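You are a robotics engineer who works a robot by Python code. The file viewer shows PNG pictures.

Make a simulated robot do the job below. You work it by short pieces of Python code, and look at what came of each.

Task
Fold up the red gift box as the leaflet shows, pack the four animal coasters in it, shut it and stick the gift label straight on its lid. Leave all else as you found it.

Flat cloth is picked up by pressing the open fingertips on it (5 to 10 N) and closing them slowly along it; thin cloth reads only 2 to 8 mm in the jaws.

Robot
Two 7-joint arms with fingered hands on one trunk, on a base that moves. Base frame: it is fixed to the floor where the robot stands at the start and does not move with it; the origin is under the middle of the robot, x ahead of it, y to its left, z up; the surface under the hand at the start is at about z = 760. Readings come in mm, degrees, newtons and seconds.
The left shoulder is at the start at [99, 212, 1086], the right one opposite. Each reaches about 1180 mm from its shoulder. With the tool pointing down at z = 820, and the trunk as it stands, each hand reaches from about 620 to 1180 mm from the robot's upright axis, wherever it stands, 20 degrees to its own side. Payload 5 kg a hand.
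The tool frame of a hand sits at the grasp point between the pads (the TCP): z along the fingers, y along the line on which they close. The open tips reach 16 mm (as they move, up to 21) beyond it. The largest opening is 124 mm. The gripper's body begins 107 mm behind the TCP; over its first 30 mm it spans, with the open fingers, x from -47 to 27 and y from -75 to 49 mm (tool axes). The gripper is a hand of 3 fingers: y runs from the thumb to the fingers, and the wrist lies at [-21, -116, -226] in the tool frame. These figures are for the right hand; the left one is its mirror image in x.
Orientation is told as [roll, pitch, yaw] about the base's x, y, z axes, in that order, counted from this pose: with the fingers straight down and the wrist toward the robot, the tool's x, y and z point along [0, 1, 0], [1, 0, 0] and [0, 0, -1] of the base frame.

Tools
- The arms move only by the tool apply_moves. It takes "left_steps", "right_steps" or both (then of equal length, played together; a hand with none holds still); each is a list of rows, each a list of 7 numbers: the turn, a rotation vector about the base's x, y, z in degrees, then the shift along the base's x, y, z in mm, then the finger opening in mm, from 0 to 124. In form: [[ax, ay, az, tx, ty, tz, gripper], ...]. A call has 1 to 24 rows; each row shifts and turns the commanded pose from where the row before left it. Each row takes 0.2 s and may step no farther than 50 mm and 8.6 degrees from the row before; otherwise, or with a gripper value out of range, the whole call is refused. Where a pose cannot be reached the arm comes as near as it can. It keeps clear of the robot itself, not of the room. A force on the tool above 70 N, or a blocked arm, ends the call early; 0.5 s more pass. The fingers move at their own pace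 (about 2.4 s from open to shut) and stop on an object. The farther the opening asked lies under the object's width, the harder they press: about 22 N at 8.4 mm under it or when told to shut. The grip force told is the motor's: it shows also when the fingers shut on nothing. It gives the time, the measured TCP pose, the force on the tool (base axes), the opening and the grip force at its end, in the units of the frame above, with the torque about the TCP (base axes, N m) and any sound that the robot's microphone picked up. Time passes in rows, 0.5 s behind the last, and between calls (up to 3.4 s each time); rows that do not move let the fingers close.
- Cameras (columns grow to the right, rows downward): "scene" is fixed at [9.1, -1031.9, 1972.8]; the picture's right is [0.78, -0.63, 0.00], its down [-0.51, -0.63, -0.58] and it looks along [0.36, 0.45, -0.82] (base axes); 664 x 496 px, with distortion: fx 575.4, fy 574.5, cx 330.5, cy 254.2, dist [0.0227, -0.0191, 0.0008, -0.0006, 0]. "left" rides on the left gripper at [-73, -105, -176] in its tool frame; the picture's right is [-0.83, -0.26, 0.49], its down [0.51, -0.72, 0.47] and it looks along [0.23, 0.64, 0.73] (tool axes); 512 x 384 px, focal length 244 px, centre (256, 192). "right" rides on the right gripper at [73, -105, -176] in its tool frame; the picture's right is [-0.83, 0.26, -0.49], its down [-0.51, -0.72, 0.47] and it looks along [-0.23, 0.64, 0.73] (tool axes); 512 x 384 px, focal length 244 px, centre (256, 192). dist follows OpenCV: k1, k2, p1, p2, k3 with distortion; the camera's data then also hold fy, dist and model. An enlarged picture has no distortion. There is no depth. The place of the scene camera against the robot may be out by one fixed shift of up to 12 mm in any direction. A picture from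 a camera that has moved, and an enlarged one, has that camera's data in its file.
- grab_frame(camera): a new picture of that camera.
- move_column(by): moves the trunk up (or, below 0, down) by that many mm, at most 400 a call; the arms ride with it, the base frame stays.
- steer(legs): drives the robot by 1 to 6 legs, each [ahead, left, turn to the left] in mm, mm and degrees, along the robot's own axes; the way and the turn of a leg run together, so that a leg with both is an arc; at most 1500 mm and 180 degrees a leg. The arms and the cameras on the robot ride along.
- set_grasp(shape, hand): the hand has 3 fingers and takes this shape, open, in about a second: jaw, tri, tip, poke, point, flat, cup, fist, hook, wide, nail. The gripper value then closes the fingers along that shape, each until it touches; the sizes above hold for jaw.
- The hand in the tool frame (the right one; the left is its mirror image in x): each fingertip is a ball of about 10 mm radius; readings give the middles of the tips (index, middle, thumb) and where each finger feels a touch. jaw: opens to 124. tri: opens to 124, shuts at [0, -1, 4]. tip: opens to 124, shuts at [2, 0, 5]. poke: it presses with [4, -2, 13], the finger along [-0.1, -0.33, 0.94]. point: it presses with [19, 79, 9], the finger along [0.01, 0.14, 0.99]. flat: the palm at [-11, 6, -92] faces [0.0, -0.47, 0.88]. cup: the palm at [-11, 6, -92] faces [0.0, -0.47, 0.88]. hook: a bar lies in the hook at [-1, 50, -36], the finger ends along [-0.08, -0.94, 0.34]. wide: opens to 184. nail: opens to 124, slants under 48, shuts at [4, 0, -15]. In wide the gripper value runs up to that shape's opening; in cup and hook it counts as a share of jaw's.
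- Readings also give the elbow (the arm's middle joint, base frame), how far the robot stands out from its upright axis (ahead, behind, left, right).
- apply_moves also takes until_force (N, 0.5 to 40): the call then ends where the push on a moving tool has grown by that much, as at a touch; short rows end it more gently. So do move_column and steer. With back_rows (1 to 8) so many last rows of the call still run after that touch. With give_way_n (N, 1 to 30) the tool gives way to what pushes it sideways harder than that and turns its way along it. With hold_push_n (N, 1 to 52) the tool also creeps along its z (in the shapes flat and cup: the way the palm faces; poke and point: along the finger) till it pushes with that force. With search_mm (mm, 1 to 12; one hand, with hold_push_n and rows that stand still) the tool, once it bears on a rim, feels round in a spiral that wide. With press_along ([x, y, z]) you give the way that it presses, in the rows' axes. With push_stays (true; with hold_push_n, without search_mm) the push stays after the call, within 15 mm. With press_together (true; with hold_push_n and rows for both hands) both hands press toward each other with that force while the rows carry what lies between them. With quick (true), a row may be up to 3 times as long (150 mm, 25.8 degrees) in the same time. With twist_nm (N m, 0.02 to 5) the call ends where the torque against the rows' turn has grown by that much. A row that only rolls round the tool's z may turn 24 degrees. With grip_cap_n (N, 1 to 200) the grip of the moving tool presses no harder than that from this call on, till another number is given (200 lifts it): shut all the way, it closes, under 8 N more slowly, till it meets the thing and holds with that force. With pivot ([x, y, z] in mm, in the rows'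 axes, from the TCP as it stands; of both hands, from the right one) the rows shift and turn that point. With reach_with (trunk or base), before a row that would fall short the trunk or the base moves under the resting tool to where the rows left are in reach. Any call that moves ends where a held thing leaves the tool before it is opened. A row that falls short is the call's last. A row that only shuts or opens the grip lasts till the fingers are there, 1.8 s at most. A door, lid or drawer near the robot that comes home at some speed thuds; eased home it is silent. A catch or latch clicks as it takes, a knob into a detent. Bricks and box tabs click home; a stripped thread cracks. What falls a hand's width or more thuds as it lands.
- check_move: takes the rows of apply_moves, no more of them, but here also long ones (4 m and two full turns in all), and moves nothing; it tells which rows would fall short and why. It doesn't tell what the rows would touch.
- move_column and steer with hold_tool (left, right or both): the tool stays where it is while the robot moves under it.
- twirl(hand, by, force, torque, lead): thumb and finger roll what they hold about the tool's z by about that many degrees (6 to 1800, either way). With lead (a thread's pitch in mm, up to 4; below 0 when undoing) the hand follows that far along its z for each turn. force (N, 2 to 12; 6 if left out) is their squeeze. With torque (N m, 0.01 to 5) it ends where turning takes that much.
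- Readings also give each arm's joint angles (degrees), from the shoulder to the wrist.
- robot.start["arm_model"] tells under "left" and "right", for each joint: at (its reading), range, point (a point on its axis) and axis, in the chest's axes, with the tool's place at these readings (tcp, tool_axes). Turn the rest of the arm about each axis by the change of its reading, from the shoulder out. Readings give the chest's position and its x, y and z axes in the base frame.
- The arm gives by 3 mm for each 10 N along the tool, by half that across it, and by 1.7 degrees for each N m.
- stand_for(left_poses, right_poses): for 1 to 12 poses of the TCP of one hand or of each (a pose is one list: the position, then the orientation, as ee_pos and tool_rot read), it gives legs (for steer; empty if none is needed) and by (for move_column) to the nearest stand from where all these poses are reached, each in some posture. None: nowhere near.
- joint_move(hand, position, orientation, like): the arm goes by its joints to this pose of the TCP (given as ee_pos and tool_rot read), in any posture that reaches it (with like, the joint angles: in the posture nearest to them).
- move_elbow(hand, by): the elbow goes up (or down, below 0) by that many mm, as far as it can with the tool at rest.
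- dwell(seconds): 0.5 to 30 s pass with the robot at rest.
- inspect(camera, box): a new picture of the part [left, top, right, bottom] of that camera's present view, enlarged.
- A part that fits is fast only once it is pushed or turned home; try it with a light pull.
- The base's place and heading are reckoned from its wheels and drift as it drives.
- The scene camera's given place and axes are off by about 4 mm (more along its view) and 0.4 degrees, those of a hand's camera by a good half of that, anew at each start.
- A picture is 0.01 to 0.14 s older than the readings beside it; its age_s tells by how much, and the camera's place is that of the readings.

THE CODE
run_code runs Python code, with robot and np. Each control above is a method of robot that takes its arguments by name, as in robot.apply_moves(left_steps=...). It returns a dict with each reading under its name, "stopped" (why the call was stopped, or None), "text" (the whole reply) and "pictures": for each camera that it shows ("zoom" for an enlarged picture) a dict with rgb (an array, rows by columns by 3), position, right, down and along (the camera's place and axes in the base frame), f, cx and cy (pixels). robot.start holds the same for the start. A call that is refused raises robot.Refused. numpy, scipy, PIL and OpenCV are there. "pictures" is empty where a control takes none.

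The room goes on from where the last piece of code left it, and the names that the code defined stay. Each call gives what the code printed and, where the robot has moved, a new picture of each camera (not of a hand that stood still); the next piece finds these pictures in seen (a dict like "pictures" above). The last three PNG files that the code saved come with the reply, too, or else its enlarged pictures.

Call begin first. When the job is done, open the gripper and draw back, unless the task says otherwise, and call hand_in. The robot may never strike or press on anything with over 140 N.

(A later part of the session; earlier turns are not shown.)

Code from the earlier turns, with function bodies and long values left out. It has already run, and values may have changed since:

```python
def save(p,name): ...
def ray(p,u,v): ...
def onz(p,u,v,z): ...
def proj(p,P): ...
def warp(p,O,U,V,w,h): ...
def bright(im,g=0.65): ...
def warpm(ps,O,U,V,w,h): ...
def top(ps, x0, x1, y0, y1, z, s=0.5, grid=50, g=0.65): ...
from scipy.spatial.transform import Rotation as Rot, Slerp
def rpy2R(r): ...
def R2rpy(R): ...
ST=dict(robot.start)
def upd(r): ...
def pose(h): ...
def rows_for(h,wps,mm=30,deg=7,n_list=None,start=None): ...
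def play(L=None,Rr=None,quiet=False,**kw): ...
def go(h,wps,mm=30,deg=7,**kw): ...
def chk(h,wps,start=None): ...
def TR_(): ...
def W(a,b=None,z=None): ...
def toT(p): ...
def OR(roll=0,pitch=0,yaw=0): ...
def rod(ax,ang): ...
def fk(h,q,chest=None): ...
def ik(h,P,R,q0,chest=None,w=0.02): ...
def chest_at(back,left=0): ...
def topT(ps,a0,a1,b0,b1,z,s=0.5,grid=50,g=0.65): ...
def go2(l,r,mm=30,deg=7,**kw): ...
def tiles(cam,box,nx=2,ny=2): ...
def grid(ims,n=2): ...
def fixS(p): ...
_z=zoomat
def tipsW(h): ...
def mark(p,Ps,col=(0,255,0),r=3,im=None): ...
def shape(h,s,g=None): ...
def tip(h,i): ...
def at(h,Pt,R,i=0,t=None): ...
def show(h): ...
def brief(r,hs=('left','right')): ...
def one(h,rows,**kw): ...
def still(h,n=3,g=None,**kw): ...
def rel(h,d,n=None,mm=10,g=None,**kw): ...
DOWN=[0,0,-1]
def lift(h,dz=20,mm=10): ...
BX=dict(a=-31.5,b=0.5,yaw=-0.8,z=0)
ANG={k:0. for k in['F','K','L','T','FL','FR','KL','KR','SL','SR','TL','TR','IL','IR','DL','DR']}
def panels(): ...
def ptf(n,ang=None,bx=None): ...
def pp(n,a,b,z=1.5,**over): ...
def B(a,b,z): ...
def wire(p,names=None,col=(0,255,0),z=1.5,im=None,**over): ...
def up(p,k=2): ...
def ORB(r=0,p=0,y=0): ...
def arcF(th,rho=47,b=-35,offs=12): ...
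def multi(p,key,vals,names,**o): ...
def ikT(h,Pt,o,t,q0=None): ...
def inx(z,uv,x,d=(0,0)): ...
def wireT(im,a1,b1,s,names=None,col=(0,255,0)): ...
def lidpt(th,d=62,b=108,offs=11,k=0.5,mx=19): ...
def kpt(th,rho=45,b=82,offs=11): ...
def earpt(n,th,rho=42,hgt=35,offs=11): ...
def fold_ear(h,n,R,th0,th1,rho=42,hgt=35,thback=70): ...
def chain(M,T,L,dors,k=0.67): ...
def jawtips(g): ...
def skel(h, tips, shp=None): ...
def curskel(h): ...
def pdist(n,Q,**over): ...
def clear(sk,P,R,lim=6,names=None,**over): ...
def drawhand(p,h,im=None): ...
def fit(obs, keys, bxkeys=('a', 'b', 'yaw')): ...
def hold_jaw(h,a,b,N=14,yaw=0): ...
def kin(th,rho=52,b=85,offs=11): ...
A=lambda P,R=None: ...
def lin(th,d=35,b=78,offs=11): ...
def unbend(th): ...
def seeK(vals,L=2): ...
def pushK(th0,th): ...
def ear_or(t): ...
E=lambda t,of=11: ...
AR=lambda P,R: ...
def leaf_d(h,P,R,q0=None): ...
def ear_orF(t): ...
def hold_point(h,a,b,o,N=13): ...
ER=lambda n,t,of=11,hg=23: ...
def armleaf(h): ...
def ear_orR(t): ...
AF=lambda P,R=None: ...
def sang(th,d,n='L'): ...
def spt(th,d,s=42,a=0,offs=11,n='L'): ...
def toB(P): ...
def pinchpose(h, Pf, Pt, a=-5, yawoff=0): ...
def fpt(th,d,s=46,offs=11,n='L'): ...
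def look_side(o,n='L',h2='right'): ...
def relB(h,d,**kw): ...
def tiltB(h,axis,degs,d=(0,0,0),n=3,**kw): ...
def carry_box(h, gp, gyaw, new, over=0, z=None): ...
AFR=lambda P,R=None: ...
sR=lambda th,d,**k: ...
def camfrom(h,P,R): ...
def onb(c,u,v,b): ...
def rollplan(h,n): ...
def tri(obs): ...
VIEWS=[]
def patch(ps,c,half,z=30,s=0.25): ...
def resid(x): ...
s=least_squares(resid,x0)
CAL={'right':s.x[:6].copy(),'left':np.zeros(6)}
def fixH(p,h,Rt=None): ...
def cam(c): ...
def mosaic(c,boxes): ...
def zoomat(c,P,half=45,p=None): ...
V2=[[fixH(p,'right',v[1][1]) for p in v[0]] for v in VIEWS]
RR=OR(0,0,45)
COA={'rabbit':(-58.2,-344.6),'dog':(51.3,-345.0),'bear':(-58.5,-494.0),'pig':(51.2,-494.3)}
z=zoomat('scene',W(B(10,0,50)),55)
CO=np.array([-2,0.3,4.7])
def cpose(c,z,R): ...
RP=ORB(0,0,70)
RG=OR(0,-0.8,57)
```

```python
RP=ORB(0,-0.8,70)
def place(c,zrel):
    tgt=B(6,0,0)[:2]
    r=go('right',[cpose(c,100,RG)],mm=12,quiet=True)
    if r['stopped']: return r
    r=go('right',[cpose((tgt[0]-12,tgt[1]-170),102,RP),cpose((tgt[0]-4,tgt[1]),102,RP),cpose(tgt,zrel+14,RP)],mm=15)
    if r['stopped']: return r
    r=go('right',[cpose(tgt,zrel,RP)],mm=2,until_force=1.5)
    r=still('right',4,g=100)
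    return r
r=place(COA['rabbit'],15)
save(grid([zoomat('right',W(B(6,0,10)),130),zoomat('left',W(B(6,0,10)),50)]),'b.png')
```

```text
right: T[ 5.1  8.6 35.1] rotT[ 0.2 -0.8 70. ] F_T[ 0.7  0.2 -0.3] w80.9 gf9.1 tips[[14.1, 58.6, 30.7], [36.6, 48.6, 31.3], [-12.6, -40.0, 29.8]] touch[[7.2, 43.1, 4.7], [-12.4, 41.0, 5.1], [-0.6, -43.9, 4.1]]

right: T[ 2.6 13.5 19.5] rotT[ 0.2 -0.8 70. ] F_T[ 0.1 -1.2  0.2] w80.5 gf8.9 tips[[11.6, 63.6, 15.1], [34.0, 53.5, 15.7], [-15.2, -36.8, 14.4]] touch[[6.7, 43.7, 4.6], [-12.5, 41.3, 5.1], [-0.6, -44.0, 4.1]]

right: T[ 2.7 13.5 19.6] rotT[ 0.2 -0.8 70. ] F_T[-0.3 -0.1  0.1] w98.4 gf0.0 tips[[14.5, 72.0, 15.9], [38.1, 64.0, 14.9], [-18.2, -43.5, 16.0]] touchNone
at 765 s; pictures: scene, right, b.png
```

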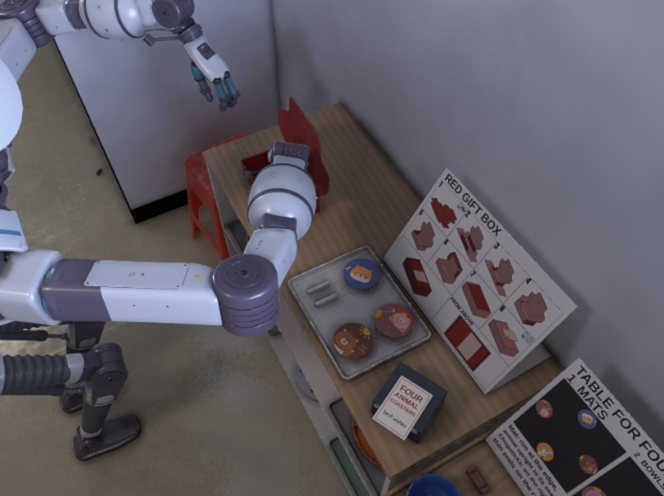

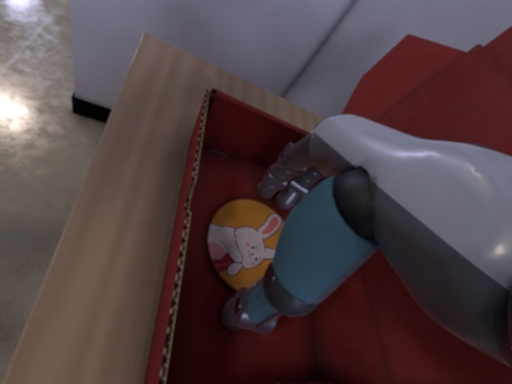

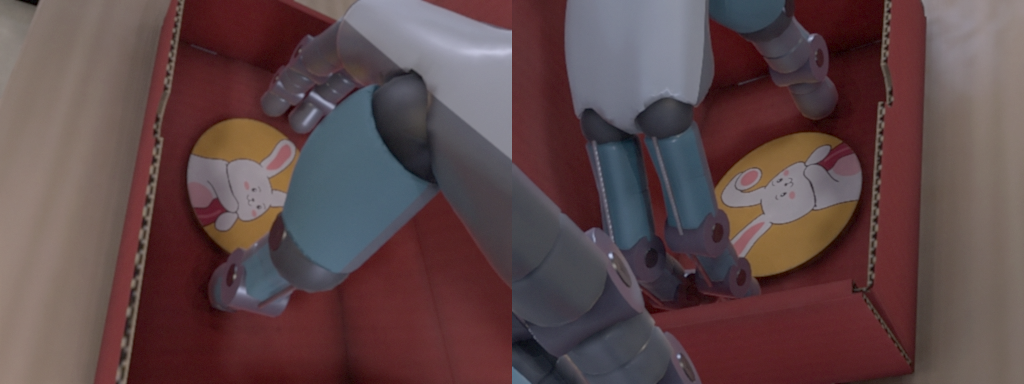

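```python
def settle(h,w,tol=1.2):
    for i in range(2):
        if np.linalg.norm(pose(h)[0]-w[0])<tol: break
        r=go(h,[w[:2]],mm=2,quiet=True)
def out_of_box():
    t=B(6,0,0)[:2]
    go('right',[cpose((t[0]-3,t[1]),102,RP),cpose((t[0]-14,t[1]-200),102,RP)],mm=15,quiet=True)
def pick(nm):
    c=COA[nm]
    r=go('right',[cpose(c,95,RG),cpose(c,45,RG)],mm=18,quiet=True); settle('right',cpose(c,45,RG)); print(armleaf('right'))
    r=go('right',[cpose(c,22.3,RG)],mm=4,until_force=2,quiet=True)
    if r['stopped']: return r
    settle('right',cpose(c,22.3,RG))
    r=still('right',2,g=92,grip_cap_n=9,quiet=True); r=still('right',5,g=70)
    r=rel('right',[0,0,20],mm=4); return r
def place(c,zrel):
    tgt=B(6,0,0)[:2]
    r=go('right',[cpose(c,100,RG)],mm=12,quiet=True)
    if r['stopped']: return r
    r=go('right',[cpose((tgt[0]-14,tgt[1]-200),102,RP),cpose((tgt[0]-4,tgt[1]),102,RP),cpose(tgt,zrel+12,RP)],mm=15,quiet=True)
    if r['stopped']: return r
    settle('right',cpose(tgt,zrel+12,RP))
    r=go('right',[cpose(tgt,zrel,RP)],mm=2,until_force=1.5)
    r=still('right',4,g=100,quiet=True)
    return r
out_of_box(); r=pick('dog')
save(zoomat('right',W(*COA['dog'],45),110)['rgb'],'a.png')
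```

```text
(192, array([   1., -455.,  273.]), array([-413., -603.,  322.]))
right: T[  50.4 -345.2   27.2] rotT[-0.2 -1.  57.3] F_T[ 0.8 -0.1  0. ] w82.7 gf9.0 tips[[70.6, -297.1, 22.9], [90.2, -311.2, 23.0], [22.9, -389.0, 22.4]] touch[[6.5, 43.6, 4.8], [-13.1, 43.0, 4.9], [-0.2, -45.0, 4.6]]

right: T[  51.2 -343.8   45.4] rotT[-0.1 -1.  57.1] F_T[-0.   1.3  0.8] w82.7 gf9.6 tips[[72.4, -296.6, 40.8], [91.2, -310.0, 41.2], [23.6, -387.5, 40.6]] touch[[7.1, 43.8, 4.3], [-12.8, 43.7, 5.5], [-0.7, -44.2, 3.8]]
at 780 s; pictures: scene, right, a.png
```

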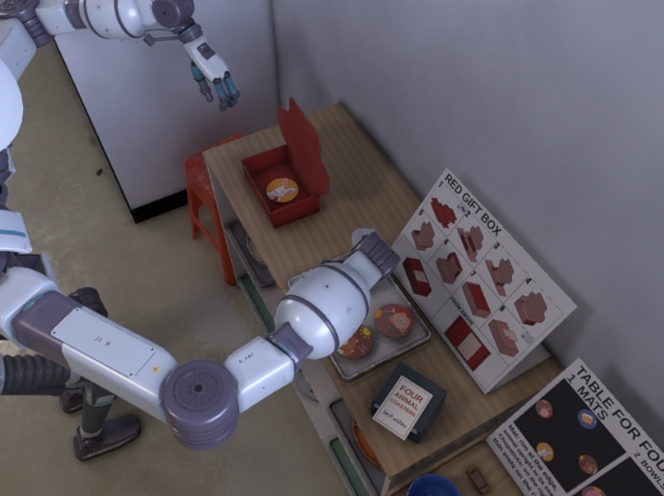

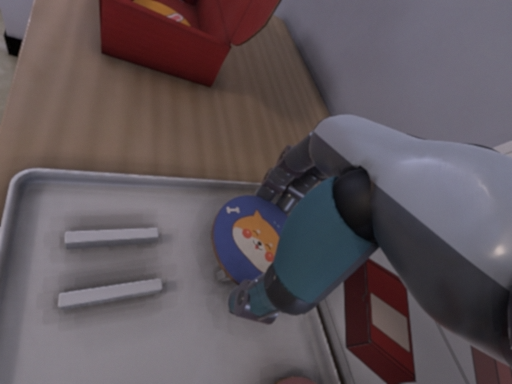

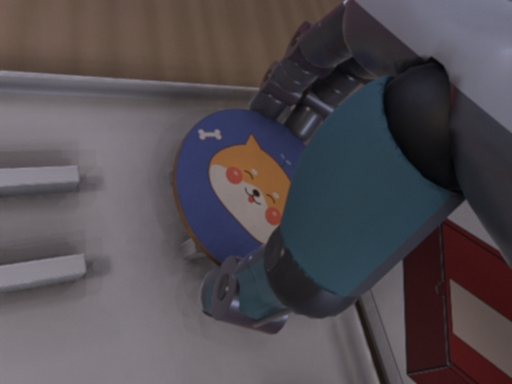

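```python
r=place(COA['dog'],15); z1=zoomat('left',W(B(6,0,10)),50)
out_of_box(); r=pick('bear')
save(grid([z1,zoomat('right',W(*COA['bear'],45),110)]),'a.png')
```

```text
right: T[ 2.6 12.6 19.3] rotT[-0.1 -0.6 70.3] F_T[ 0.6 -0.3  0.9] w81.4 gf9.1 tips[[10.6, 63.9, 14.8], [34.7, 55.0, 15.4], [-14.2, -36.4, 14.9]] touch[[6.4, 44.2, 4.9], [-13.1, 43.6, 3.5], [-0.2, -43.3, 4.4]]

(288, array([-108., -606.,  272.]), array([-545., -660.,  320.]))
right: T[ -59.9 -493.6   26.1] rotT[-0.  -0.8 57.2] F_T[-0.6  0.1  0.2] w82.0 gf8.5 tips[[-39.6, -446.4, 21.9], [-18.5, -459.7, 22.1], [-88.0, -536.6, 22.0]] touch[[7.2, 43.7, 5.7], [-12.2, 43.3, 5.3], [-1.1, -43.7, 3.8]]

right: T[ -61.4 -493.8   45.4] rotT[-0.  -0.8 57.2] F_T[ 0.5 -0.4  0.3] w82.0 gf9.0 tips[[-41.1, -446.7, 41.2], [-20.7, -460.7, 41.0], [-89.5, -536.9, 41.3]] touch[[7.5, 43.9, 4.8], [-13.4, 42.5, 5.3], [0.0, -42.9, 4.0]]
at 810 s; pictures: scene, right, a.png
```

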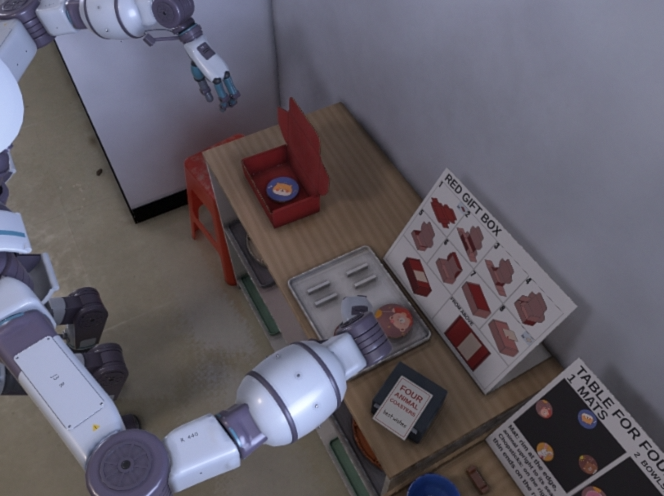

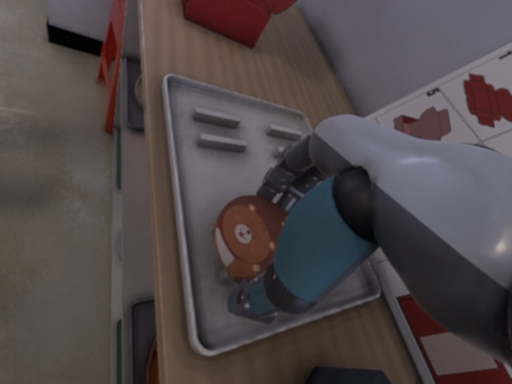

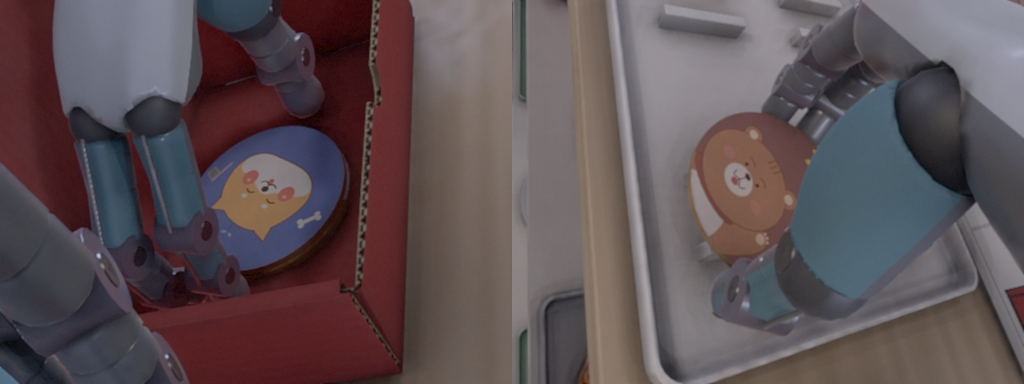

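```python
r=place(COA['bear'],16); z1=zoomat('left',W(B(6,0,10)),50)
out_of_box(); r=pick('pig')
save(grid([z1,zoomat('right',W(*COA['pig'],45),110)]),'a.png')
```

```text
right: T[ 1.2 11.2 21.7] rotT[ 0.4 -1.  69.8] F_T[0.8 0.1 0.4] w81.7 gf9.4 tips[[10.7, 61.6, 17.7], [33.6, 52.4, 17.4], [-16.4, -37.5, 16.7]] touch[[7.5, 43.8, 4.7], [-13.0, 43.1, 5.2], [-1.3, -43.1, 3.4]]
stopped in row 7 (right hand): the force on the tool changed by as much as was asked; the commanded pose now lies on the row's line, as far along as the tool got
(190, array([   3., -604.,  273.]), array([-438., -618.,  313.]))
right: T[  49.7 -493.3   27.8] rotT[ 0.2 -0.9 56.6] F_T[-0.2 -0.2  0. ] w81.1 gf9.2 tips[[69.8, -446.4, 23.8], [89.7, -462.0, 23.5], [21.3, -537.0, 23.8]] touch[[6.7, 43.4, 5.0], [-13.0, 41.5, 3.4], [-0.8, -45.1, 4.3]]

right: T[  49.2 -493.7   47.7] rotT[ 0.1 -0.9 56.6] F_T[ 0.3  0.2 -0.4] w81.1 gf9.1 tips[[69.3, -446.7, 43.7], [89.1, -462.3, 43.4], [20.7, -537.3, 43.7]] touch[[6.1, 42.9, 5.6], [-12.9, 42.3, 3.7], [-1.1, -43.6, 4.2]]
at 842 s; pictures: scene, right, a.png
```

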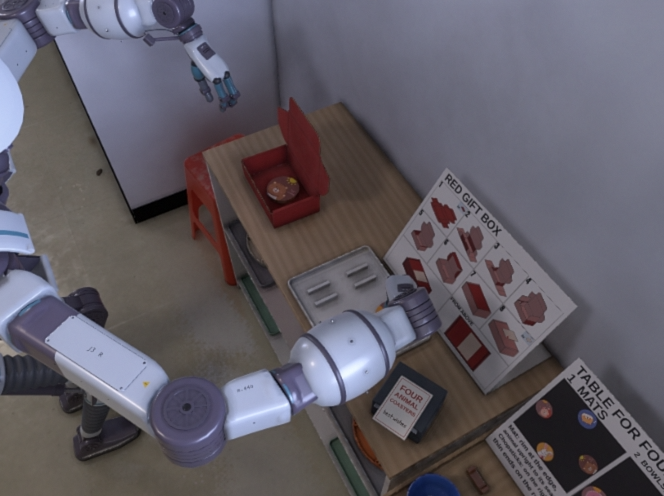

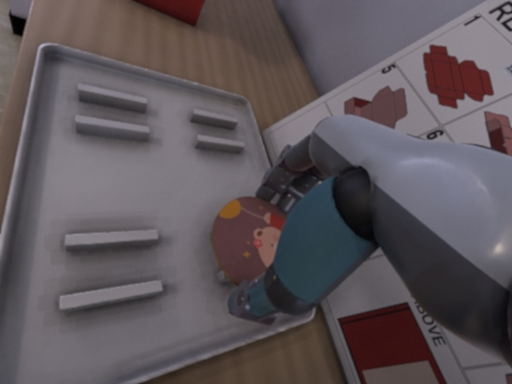

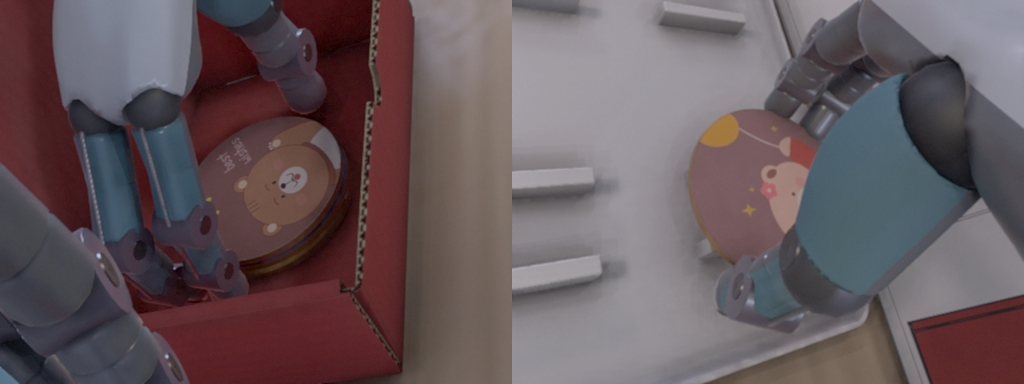

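```python
r=place(COA['pig'],22.5)
out_of_box()
r=go('right',[(W(-110,-300,170),OR(0,0,40))],mm=20,quiet=True)
nmB=['B','F','K','SL','SR','L','T','DL','DR','TL','TR']
pS=zoomat('scene',W(B(20,0,80)),68); pR=zoomat('right',W(B(20,0,80)),110); pLc=zoomat('left',W(B(30,0,90)),100)
save(grid([wire(pS,nmB),wire(up(pR,1.3),nmB),wire(up(pLc,1.3),nmB),zoomat('scene',W(B(0,0,20)),26)]),'a.png')
```

```text
right: T[ 2.6 11.1 26.2] rotT[-0.2 -0.5 70.2] F_T[-0.4  0.4  1.9] w80.3 gf9.2 tips[[12.6, 60.5, 21.0], [33.3, 52.0, 21.6], [-14.8, -38.1, 22.5]] touch[[6.6, 42.8, 5.0], [-13.0, 41.6, 5.5], [0.1, -43.9, 3.9]]
at 864 s; pictures: scene, right, a.png
```

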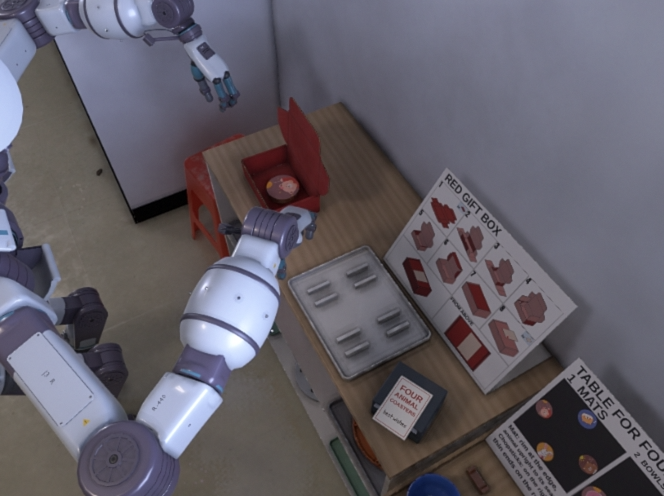

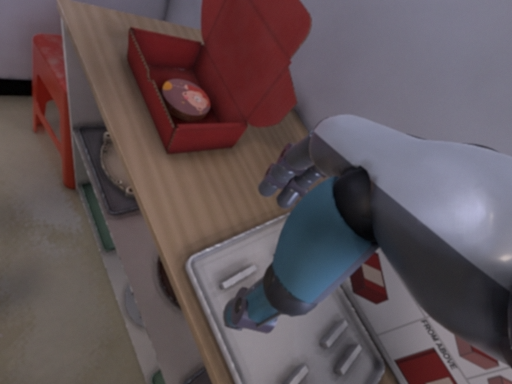

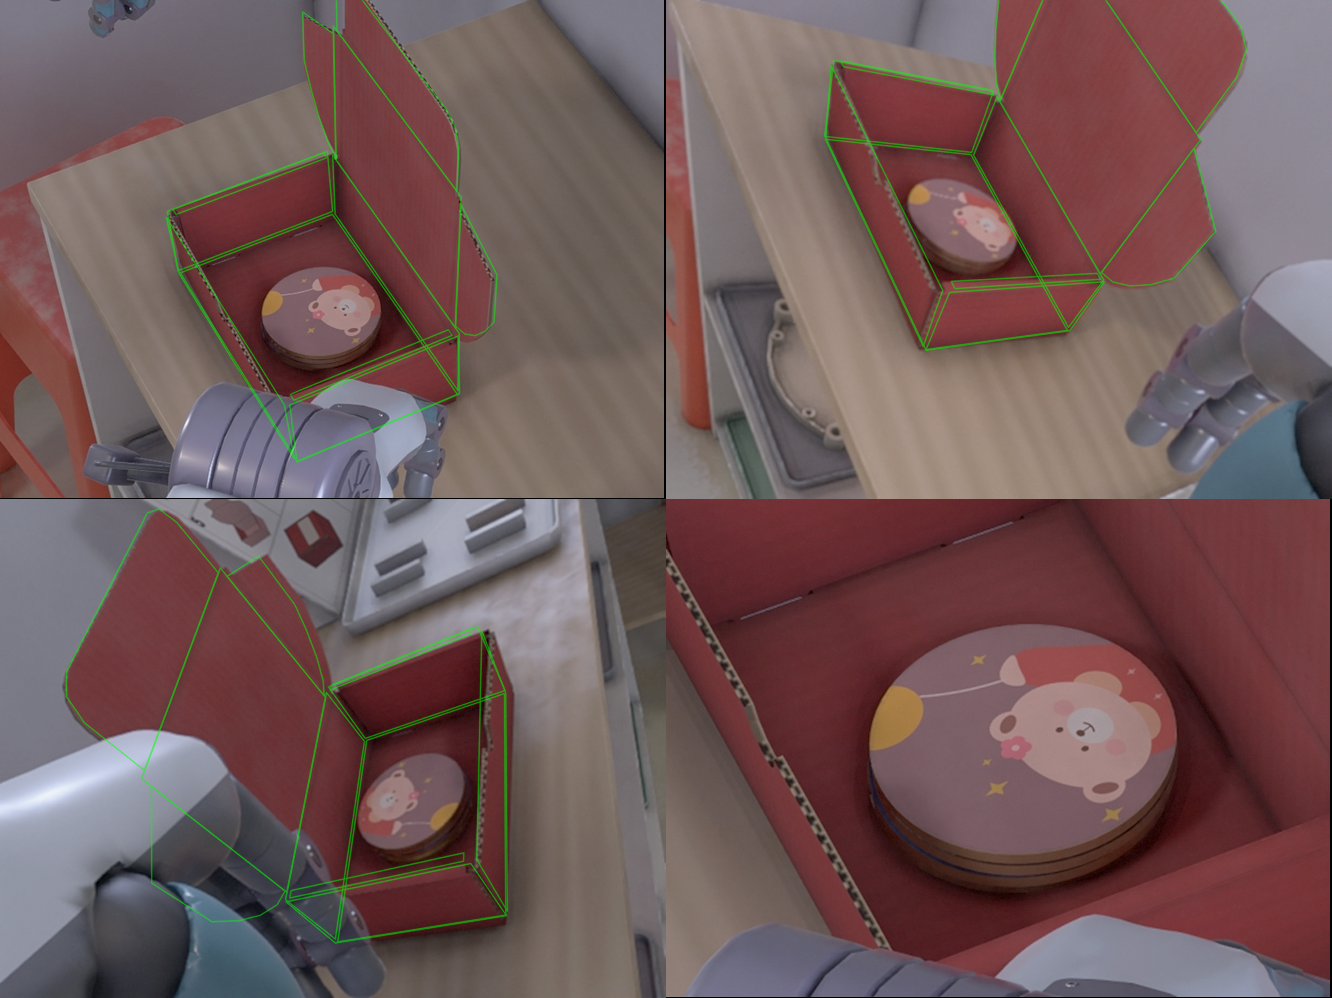

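```python
ANG.update(F=89,K=89,L=-2)
def tuckpose(phi,h='left',bt=68,tilt=0,yawy=8,L=None,of=11,s=44,u=-24,ofi=11):
    L=ANG['L'] if L is None else L; sg=1 if h=='left' else -1
    Pt=pp('T',258+s,sg*bt,1.5-of,T=phi,L=L); Pi=pp('L',258+u,sg*bt,1.5+ofi,L=L)
    Rb,_=ptf('B'); bh=Rb[:,1]*sg
    d=Pi-Pt; Pi=Pi+bh*np.linalg.norm(d)*np.tan(np.radians(tilt)); d=Pi-Pt; D=np.linalg.norm(d)
    g=np.sqrt(D*D-8.6**2)-20; ti=np.array([-8.6*sg,9.5+g/2,5]); tt=np.array([0,-10.5-g/2,4]); dl=(ti-tt)/np.linalg.norm(ti-tt)
    e1=d/D; e2=-bh-e1*(-bh@e1); e2/=np.linalg.norm(e2); e2=rod(e1,np.radians(yawy*sg))@e2
    f2=np.array([0,0,1.])-dl*dl[2]; f2/=np.linalg.norm(f2)
    R=np.c_[e1,e2,np.cross(e1,e2)]@np.c_[dl,f2,np.cross(dl,f2)].T
    R=TR_()@R; return (W(Pi)-R@ti,R,round(float(g),1))
for tilt,yy in((0,8),(0,-8),(-15,-8),(15,-8)):
    print('tilt',tilt,yy); q=np.array([105,40,-65,80,100,-80,110.])
    for ph in(0,25,50,75,103):
        w=tuckpose(ph,tilt=tilt,yawy=yy); q,e,mg=ik('left',w[0],w[1],q); _,_,pts=fk('left',q)
        print(' ',ph,w[2],round(e),round(mg),q.round(0),toT(pts[5]).round(0),toT(pts[3]).round(0),clear(skel('left',jawtips(w[2])),w[0],w[1],3,T=ph))
```

```text
tilt 0 8
  0 51.0 0 20 [112.  34. -65.  64. 132. -95. 131.] [137. 307. 310.] [-270.  468.  245.] {'idx1-DL': -13, 'idx2-DL': -5, 'idx2-L': -3, 'idx3-L': -1, 'thb3-T': 0}
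  25 48.7 0 28 [110.  38. -62.  75. 124. -87. 124.] [ 96. 307. 325.] [-293.  500.  236.] {'idx1-DL': -13, 'idx2-DL': -9, 'idx2-L': -6, 'idx3-L': -4, 'thb3-T': 0, 'idx3-DL': 2}
  50 43.4 0 37 [106.  42. -58.  84. 116. -78. 117.] [ 53. 307. 326.] [-317.  525.  218.] {'idx1-DL': -14, 'idx2-DL': -13, 'idx2-L': -9, 'idx3-L': -6, 'thb3-T': 0, 'idx3-DL': 0}
  75 35.4 0 46 [100.  44. -53.  92. 106. -69. 110.] [ 11. 306. 314.] [-343.  543.  191.] {'idx2-DL': -14, 'idx2-L': -12, 'idx1-DL': -11, 'idx3-L': -9, 'idx3-DL': -1, 'thb3-T': 0, 'mid1-DL': 2, 'mid2-DL': 2}
  103 23.9 0 44 [ 91.  45. -46. 100.  93. -59. 101.] [-33. 305. 285.] [-374.  551.  147.] {'idx2-L': -13, 'idx2-DL': -12, 'idx3-L': -11, 'mid1-DL': -10, 'mid2-DL': -10, 'idx1-DL': -8, 'mid2-L': -2, 'idx3-DL': -1, 'thb3-T': 0, 'mid3-L': 3}
tilt 0 -8
  0 51.0 0 25 [112.  41. -67.  79. 127. -80. 147.] [ 78. 304. 333.] [-302.  517.  253.] {'thb3-T': -1, 'idx3-L': 0, 'thb2-T': 2}
  25 48.7 0 32 [108.  44. -63.  88. 118. -71. 140.] [ 33. 304. 330.] [-328.  542.  233.] {'thb3-T': -1, 'idx3-L': 0, 'idx2-L': 1, 'thb2-T': 3, 'idx2-DL': 3}
  50 43.4 0 38 [101.  47. -57.  96. 108. -63. 134.] [ -9. 304. 313.] [-354.  559.  203.] {'idx2-L': -1, 'idx3-L': -1, 'thb3-T': -1, 'idx2-DL': -1, 'idx1-DL': 0}
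  75 35.4 0 42 [ 92.  48. -49. 102.  98. -55. 126.] [-45. 304. 283.] [-381.  565.  160.] {'idx2-L': -5, 'idx2-DL': -5, 'idx1-DL': -5, 'idx3-L': -4, 'thb3-T': -1, 'idx3-DL': 2}
  103 23.9 0 39 [ 82.  47. -42. 105.  89. -45. 112.] [-72. 304. 236.] [-411.  561.  111.] {'idx2-DL': -12, 'idx1-DL': -12, 'idx2-L': -9, 'idx3-L': -8, 'mid1-DL': -2, 'mid2-DL': -2, 'thb3-T': -1, 'idx3-DL': 0, 'mid2-L': 1}
tilt -15 -8
  0 53.5 0 26 [ 99.  40. -53.  83. 128. -73. 146.] [ 55. 318. 275.] [-327.  518.  176.] {'thb3-T': -2, 'thb2-T': -1, 'idx3-L': 0}
  25 51.1 0 36 [ 93.  41. -47.  88. 120. -69. 136.] [ 27. 318. 268.] [-346.  523.  146.] {'thb3-T': -2, 'thb2-T': -1, 'idx3-L': 0, 'idx2-L': 2}
  50 45.6 0 47 [ 87.  40. -39.  92. 112. -65. 125.] [  3. 319. 252.] [-366.  518.  109.] {'idx2-L': -3, 'idx1-L': -3, 'idx3-L': -2, 'thb3-T': -2, 'idx2-DL': -2, 'idx1-DL': -2, 'thb2-T': -1, 'palm-DL': -1}
  75 37.4 0 49 [ 80.  37. -32.  95. 105. -63. 112.] [-15. 321. 228.] [-385.  503.   67.] {'idx2-L': -12, 'idx1-L': -12, 'idx1-DL': -12, 'idx2-DL': -10, 'palm-DL': -9, 'idx3-L': -7, 'thb3-T': -2, 'thb2-T': -1}
  103 25.5 0 48 [ 73.  32. -24.  96.  99. -61.  92.] [-24. 322. 196.] [-403.  473.   22.] {'idx2-L': -13, 'mid1-L': -11, 'mid2-L': -11, 'idx3-L': -11, 'palm-DL': -11, 'mid1-DL': -10, 'idx1-L': -6, 'mid2-DL': -6, 'idx2-DL': -6, 'idx1-DL': -6, 'thb3-T': -2, 'thb2-T': -1}
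tilt 15 -8
  0 53.5 0 26 [123.  38. -79.  75. 125. -88. 146.] [ 97. 275. 383.] [-280.  498.  318.] {'thb3-T': -1, 'idx3-L': 0, 'idx3-DL': 1, 'idx2-DL': 2}
  25 51.1 0 28 [120.  44. -74.  87. 114. -78. 144.] [ 37. 274. 384.] [-310.  536.  299.] {'thb3-T': -1, 'idx3-L': 0, 'idx2-DL': 1, 'idx3-DL': 1}
  50 45.6 0 29 [112.  48. -67.  98. 100. -68. 143.] [-20. 274. 366.] [-340.  563.  263.] {'idx3-L': 0, 'thb3-T': 0, 'idx2-DL': 0, 'idx3-DL': 0, 'idx2-L': 2}
  75 37.4 0 31 [101.  50. -56. 107.  83. -61. 141.] [-71. 273. 330.] [-370.  575.  206.] {'idx2-DL': -2, 'idx3-DL': -2, 'idx3-L': -1, 'idx2-L': 0, 'thb3-T': 0, 'idx1-DL': 2}
  103 25.5 0 31 [ 80.  44. -37. 113.  62. -56. 133.] [-115.  271.  269.] [-411.  549.   93.] {'idx2-DL': -4, 'idx3-DL': -4, 'idx2-L': -3, 'idx3-L': -3, 'idx1-DL': -2, 'thb3-T': 0}
at 864 s; pictures: none, as the robot has not moved
```

```python
def hold_jaw(h,a,b,N=14,yaw=0,z0=3,pit=-15):
    R=ORB(0,pit,yaw); t=(tip(h,0)+tip(h,1))/2
    r=go(h,[(at(h,B(a,b,z0+37),R,t=t),R),(at(h,B(a,b,z0+18),R,t=t),R)],mm=12,quiet=True)
    r=rel(h,[0,0,-16],mm=2,until_force=3,quiet=True)
    return still(h,8,hold_push_n=N,press_along=DOWN,push_stays=True)
still('right',4,g=124,grip_cap_n=200,quiet=True)
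RR=ORB(0,-12,12)
r=go('right',[(at('right',B(-60,-120,160),ORB(0,-10,20)),ORB(0,-10,20)),(at('right',B(-22,5,125),RR),RR)],mm=20,quiet=True)
r=hold_jaw('right',-18,-6,yaw=12,z0=24,pit=-12,N=13)
TP=lambda ph,**k: tuckpose(ph,tilt=15,yawy=np.interp(ph,[0,103],[-8,-13]),**k)
def shiftB(w,d): Rb,_=ptf('B'); return (w[0]+TR_()@Rb@np.array(d,float),)+tuple(w[1:])
w0=TP(0,of=20,ofi=20); pre=shiftB(w0,(0,140,15))
q1,e,mg=ik('left',pre[0],pre[1],np.array([120,40,-75,75,120,-85,146.])); q0=np.array(ST['left_joint angles']); print(q0,q1,e,mg)
JW=[]
for f in np.linspace(0,1,9)[1:]:
    p,Rt,pts=fk('left',q0+(q1-q0)*f); JW.append((p,Rt)); print(toT(p).round(0),toT(pts[5]).round(0),toT(pts[3]).round(0),clear(skel('left',jawtips(55)),p,Rt,30))
JW[-1]=pre[:2]
print(w0[2],chk('left',JW+[w0[:2]]))
for d in(100,60,30,0): w=shiftB(w0,(0,d,0)); print(d,clear(skel('left',jawtips(w0[2])),w[0],w[1],10))
```

```text
right: T[-87.3  -7.   22.3] rotT[  0.  -12.2  12.3] F_T[ 0.2 -0.9  1.6] w119.5 gf0.1 tips[[-20.4, 16.3, 33.4], [-14.0, -6.4, 33.1], [-156.9, -22.3, 5.2]] touch[None, [-13.3, 75.5, 16.6], None]
stopped in row 7 (right hand): the force on the tool changed by as much as was asked; the commanded pose now lies on the row's line, as far along as the tool got
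right: T[-85.9  -9.1  18.1] rotT[ -0.1 -14.2  12.4] F_T[-2.2 -0.9 13. ] w116.6 gf0.0 tips[[-19.5, 14.2, 31.6], [-11.5, -8.3, 31.5], [-153.6, -24.4, -1.0]] touch[None, [-12.9, 76.6, 14.8], None]

[117.6  63.5 -70.8 108.2 103.7 -67.6 -23. ] [ 127.8   41.2  -84.5   60.   134.5 -105.3  139.6] 0.01833446478404117 9.7170153808527
[-65. 251. 173.] [-62. 378. 394.] [-416.  630.  305.] {}
[-56. 242. 182.] [-28. 384. 391.] [-396.  616.  308.] {}
[-40. 233. 193.] [  4. 390. 388.] [-377.  602.  311.] {}
[-18. 225. 205.] [ 35. 395. 386.] [-359.  587.  316.] {}
[  7. 221. 214.] [ 63. 401. 385.] [-341.  571.  321.] {}
[ 32. 221. 219.] [ 89. 406. 385.] [-325.  554.  328.] {}
[ 55. 226. 222.] [113. 411. 387.] [-309.  537.  335.] {}
[ 72. 234. 223.] [134. 416. 390.] [-294.  519.  342.] {}
61.2 every row is in reach
left fingertips at the last pose, as now bent (base frame): [[639.0, -37.0, 941.0], [620.0, -36.0, 956.0], [664.0, -56.0, 987.0]]
100 {}
60 {'idx3-DL': 9}
30 {'idx3-DL': 9}
0 {'idx3-L': 9, 'thb3-T': 9, 'idx3-DL': 10}
at 876 s; pictures: scene, right
```

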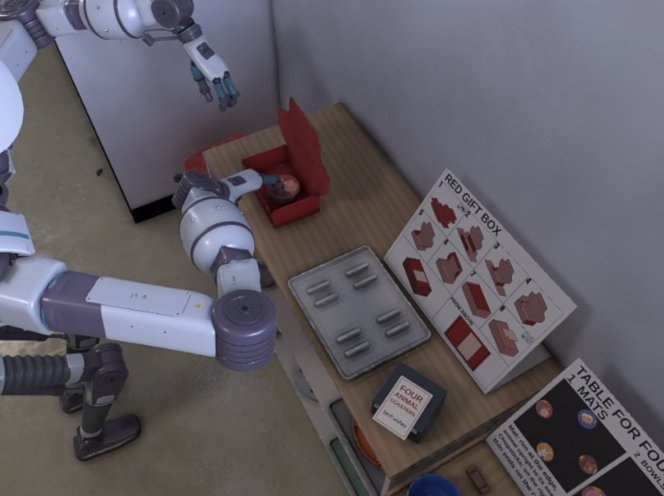

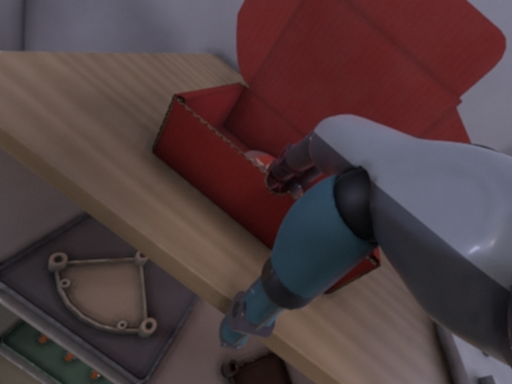

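```python
r=go('left',[(p,R_,w0[2]) for p,R_ in JW],mm=20,grip_cap_n=200); print(ST['left_joint angles'])
r=go('left',[shiftB(w0,(0,85,0))],mm=15,quiet=True); settle('left',shiftB(w0,(0,85,0)))
def look_lid(names=('L','T','DL','DR'),ctr=(50,30,170),**o):
    z1=zoomat('scene',W(B(*ctr)),60)
    return grid([wire(z1,list(names),**o),wire(up(cam('left'),1.3),list(names),**o),wire(up(cam('right'),1.3),list(names),**o)])
save(look_lid(),'a.png')
r=go('left',[w0],mm=8,until_force=1.5)
save(look_lid(),'b.png')
```

```text
left: T[ 73.4 233.5 225. ] rotT[ 63.2  47.8 157.6] F_T[0.8 0.4 0. ] w59.3 gf0.1 tips[[54.3, 240.2, 189.4], [36.0, 237.1, 202.8], [97.9, 219.4, 254.1]] touchNone

[131.7, 41.1, -92.0, 59.9, 138.9, -103.2, 137.8]
left: T[ 72.2  91.4 207.4] rotT[ 63.1  48.  157.5] F_T[-0.2 -0.5 -0.8] w59.3 gf0.1 tips[[53.2, 98.1, 171.8], [34.8, 95.0, 185.1], [96.6, 77.3, 236.6]] touchNone
at 896 s; pictures: scene, left, a.png, b.png
```

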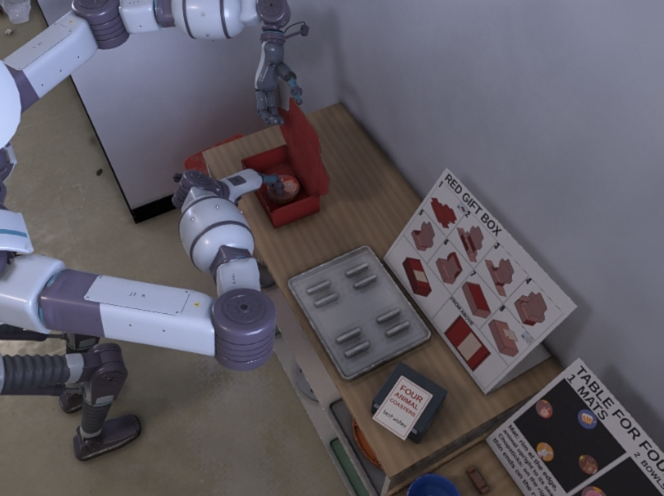

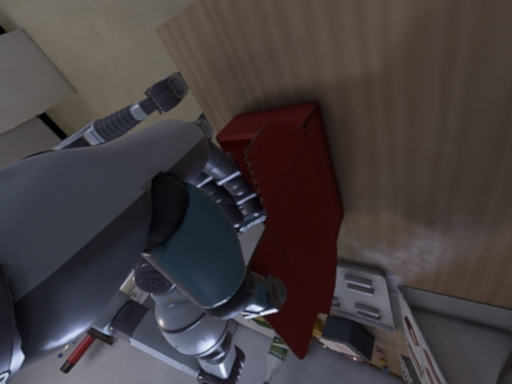

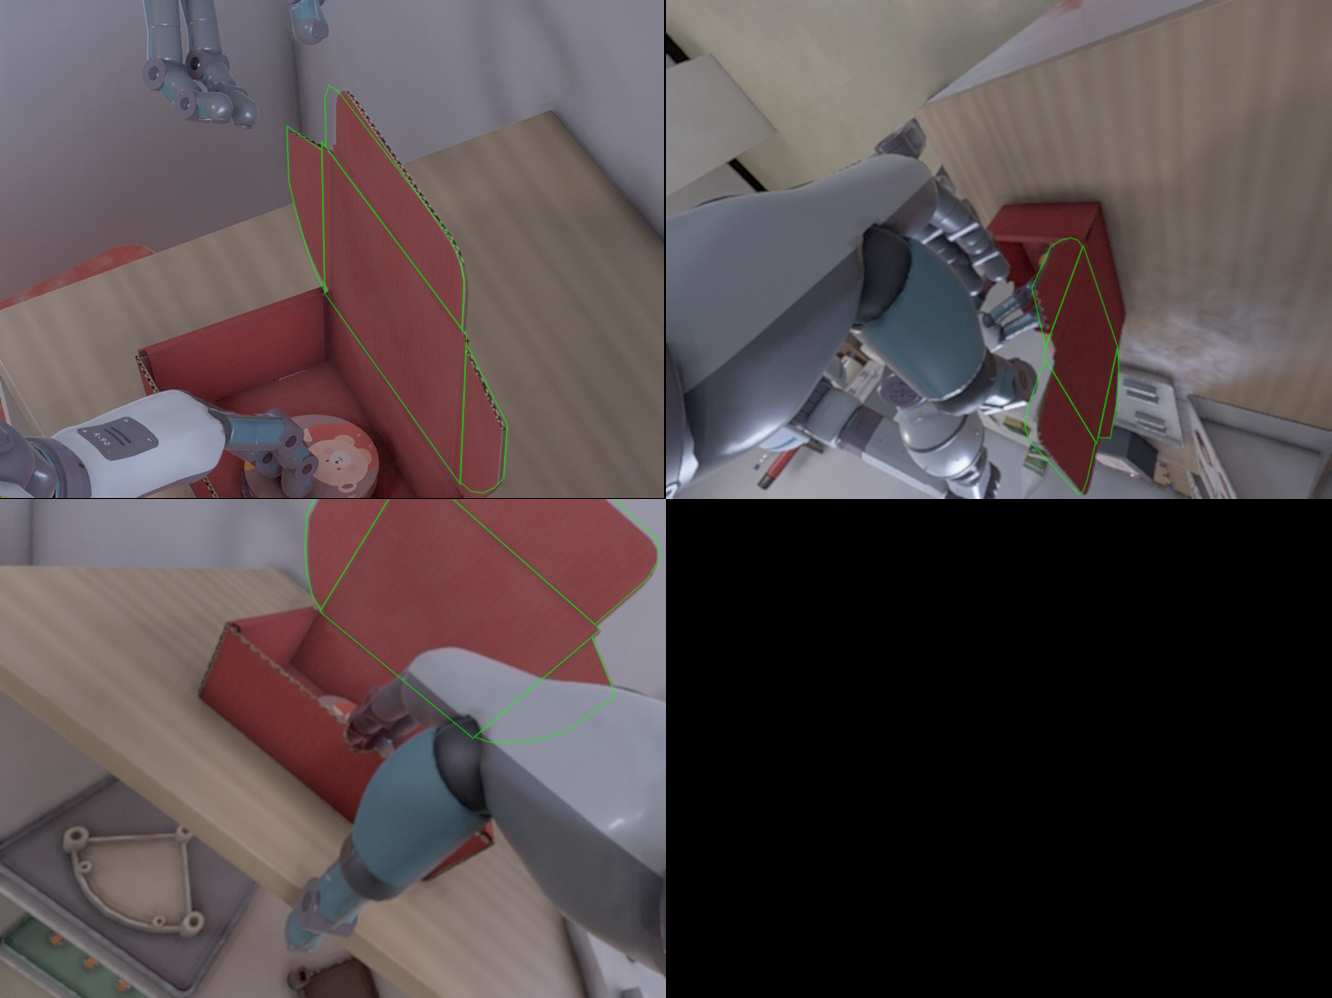

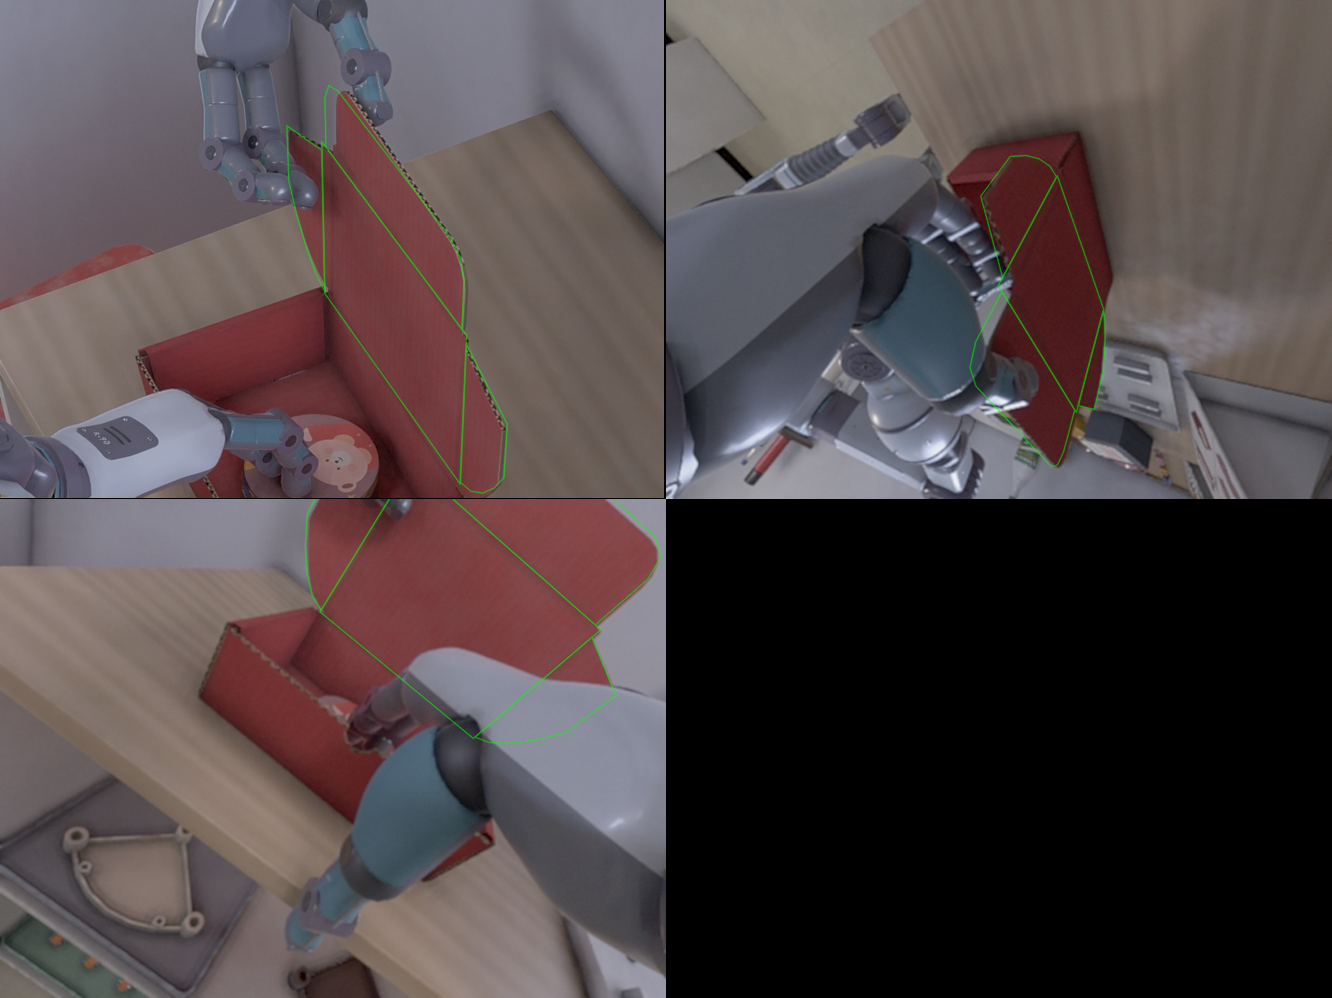

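```python
TQ=lambda ph,**k: TP(ph,bt=58,L=0,**k)
r=go('left',[TQ(0,of=20,ofi=20)[:2]],mm=5,quiet=True)
ws=[TQ(p) for p in(0,30,50,65)]; print([w[2] for w in ws])
r=go('left',ws,mm=4,deg=3,until_force=7)
save(look_lid(T=65,L=0),'b.png')
```

```text
[53.5, 50.3, 45.6, 41.0]
left: T[ 40.3  81.8 196.7] rotT[-61.3  69.6  43.9] F_T[-2.6  0.8  1.3] w41.9 gf2.6 tips[[54.5, 86.9, 169.1], [33.7, 80.9, 162.7], [38.5, 71.5, 226.2]] touch[[-11.6, 32.4, 12.9], None, [2.5, -25.2, 3.0]]
at 904 s; pictures: scene, left, b.png
```

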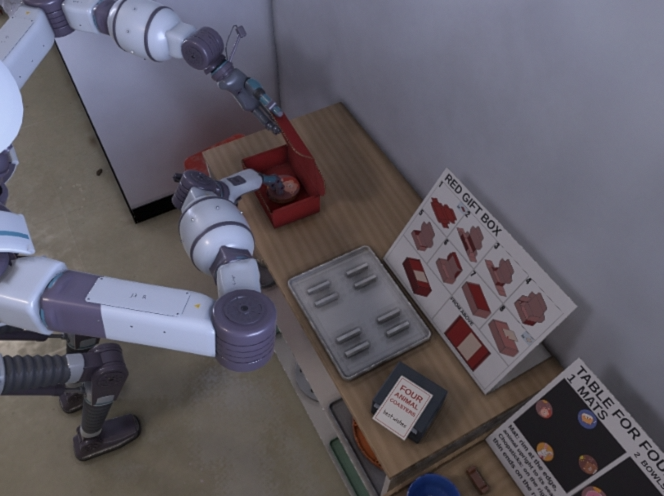

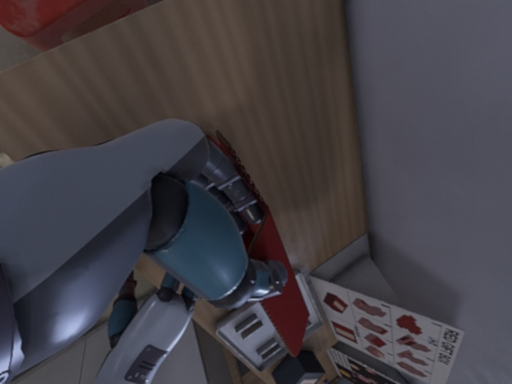

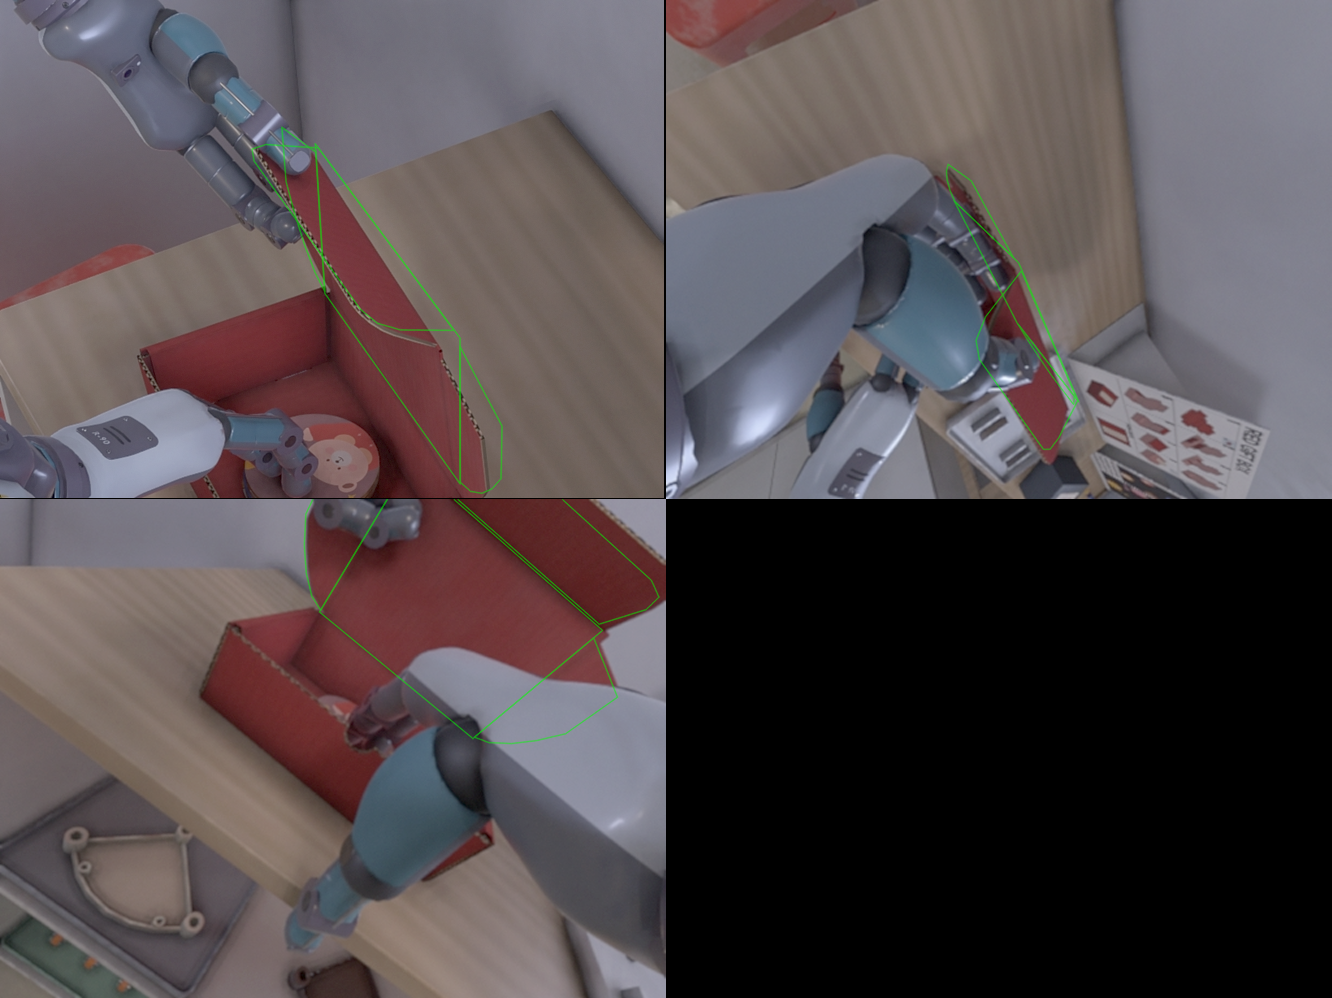

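```python
ws=[TQ(p) for p in(80,92,104,115)]; print([w[2] for w in ws])
r=go('left',ws,mm=4,deg=3,until_force=7)
def ml(key,vals,names,ctr=(50,0,180),**o):
    z1=zoomat('scene',W(B(*ctr)),55)
    return [multi(z1,key,vals,names,**o),multi(up(cam('right'),1.3),key,vals,names,**o),multi(up(cam('left'),1.3),key,vals,names,**o)]
save(grid(ml('T',[95,105,115],['T','L'],L=2)),'b.png')
```

```text
[35.4, 30.4, 25.0, 19.9]
left: T[ 37.   76.8 178.3] rotT[-95.9  36.5  16.7] F_T[-1.3  1.1  4.1] w16.6 gf2.3 tips[[56.2, 79.8, 175.0], [42.9, 73.1, 156.7], [26.2, 70.4, 190.4]] touch[[-17.6, 48.2, -37.6], None, [1.3, -8.1, 3.2]]
at 910 s; pictures: scene, left, b.png
```

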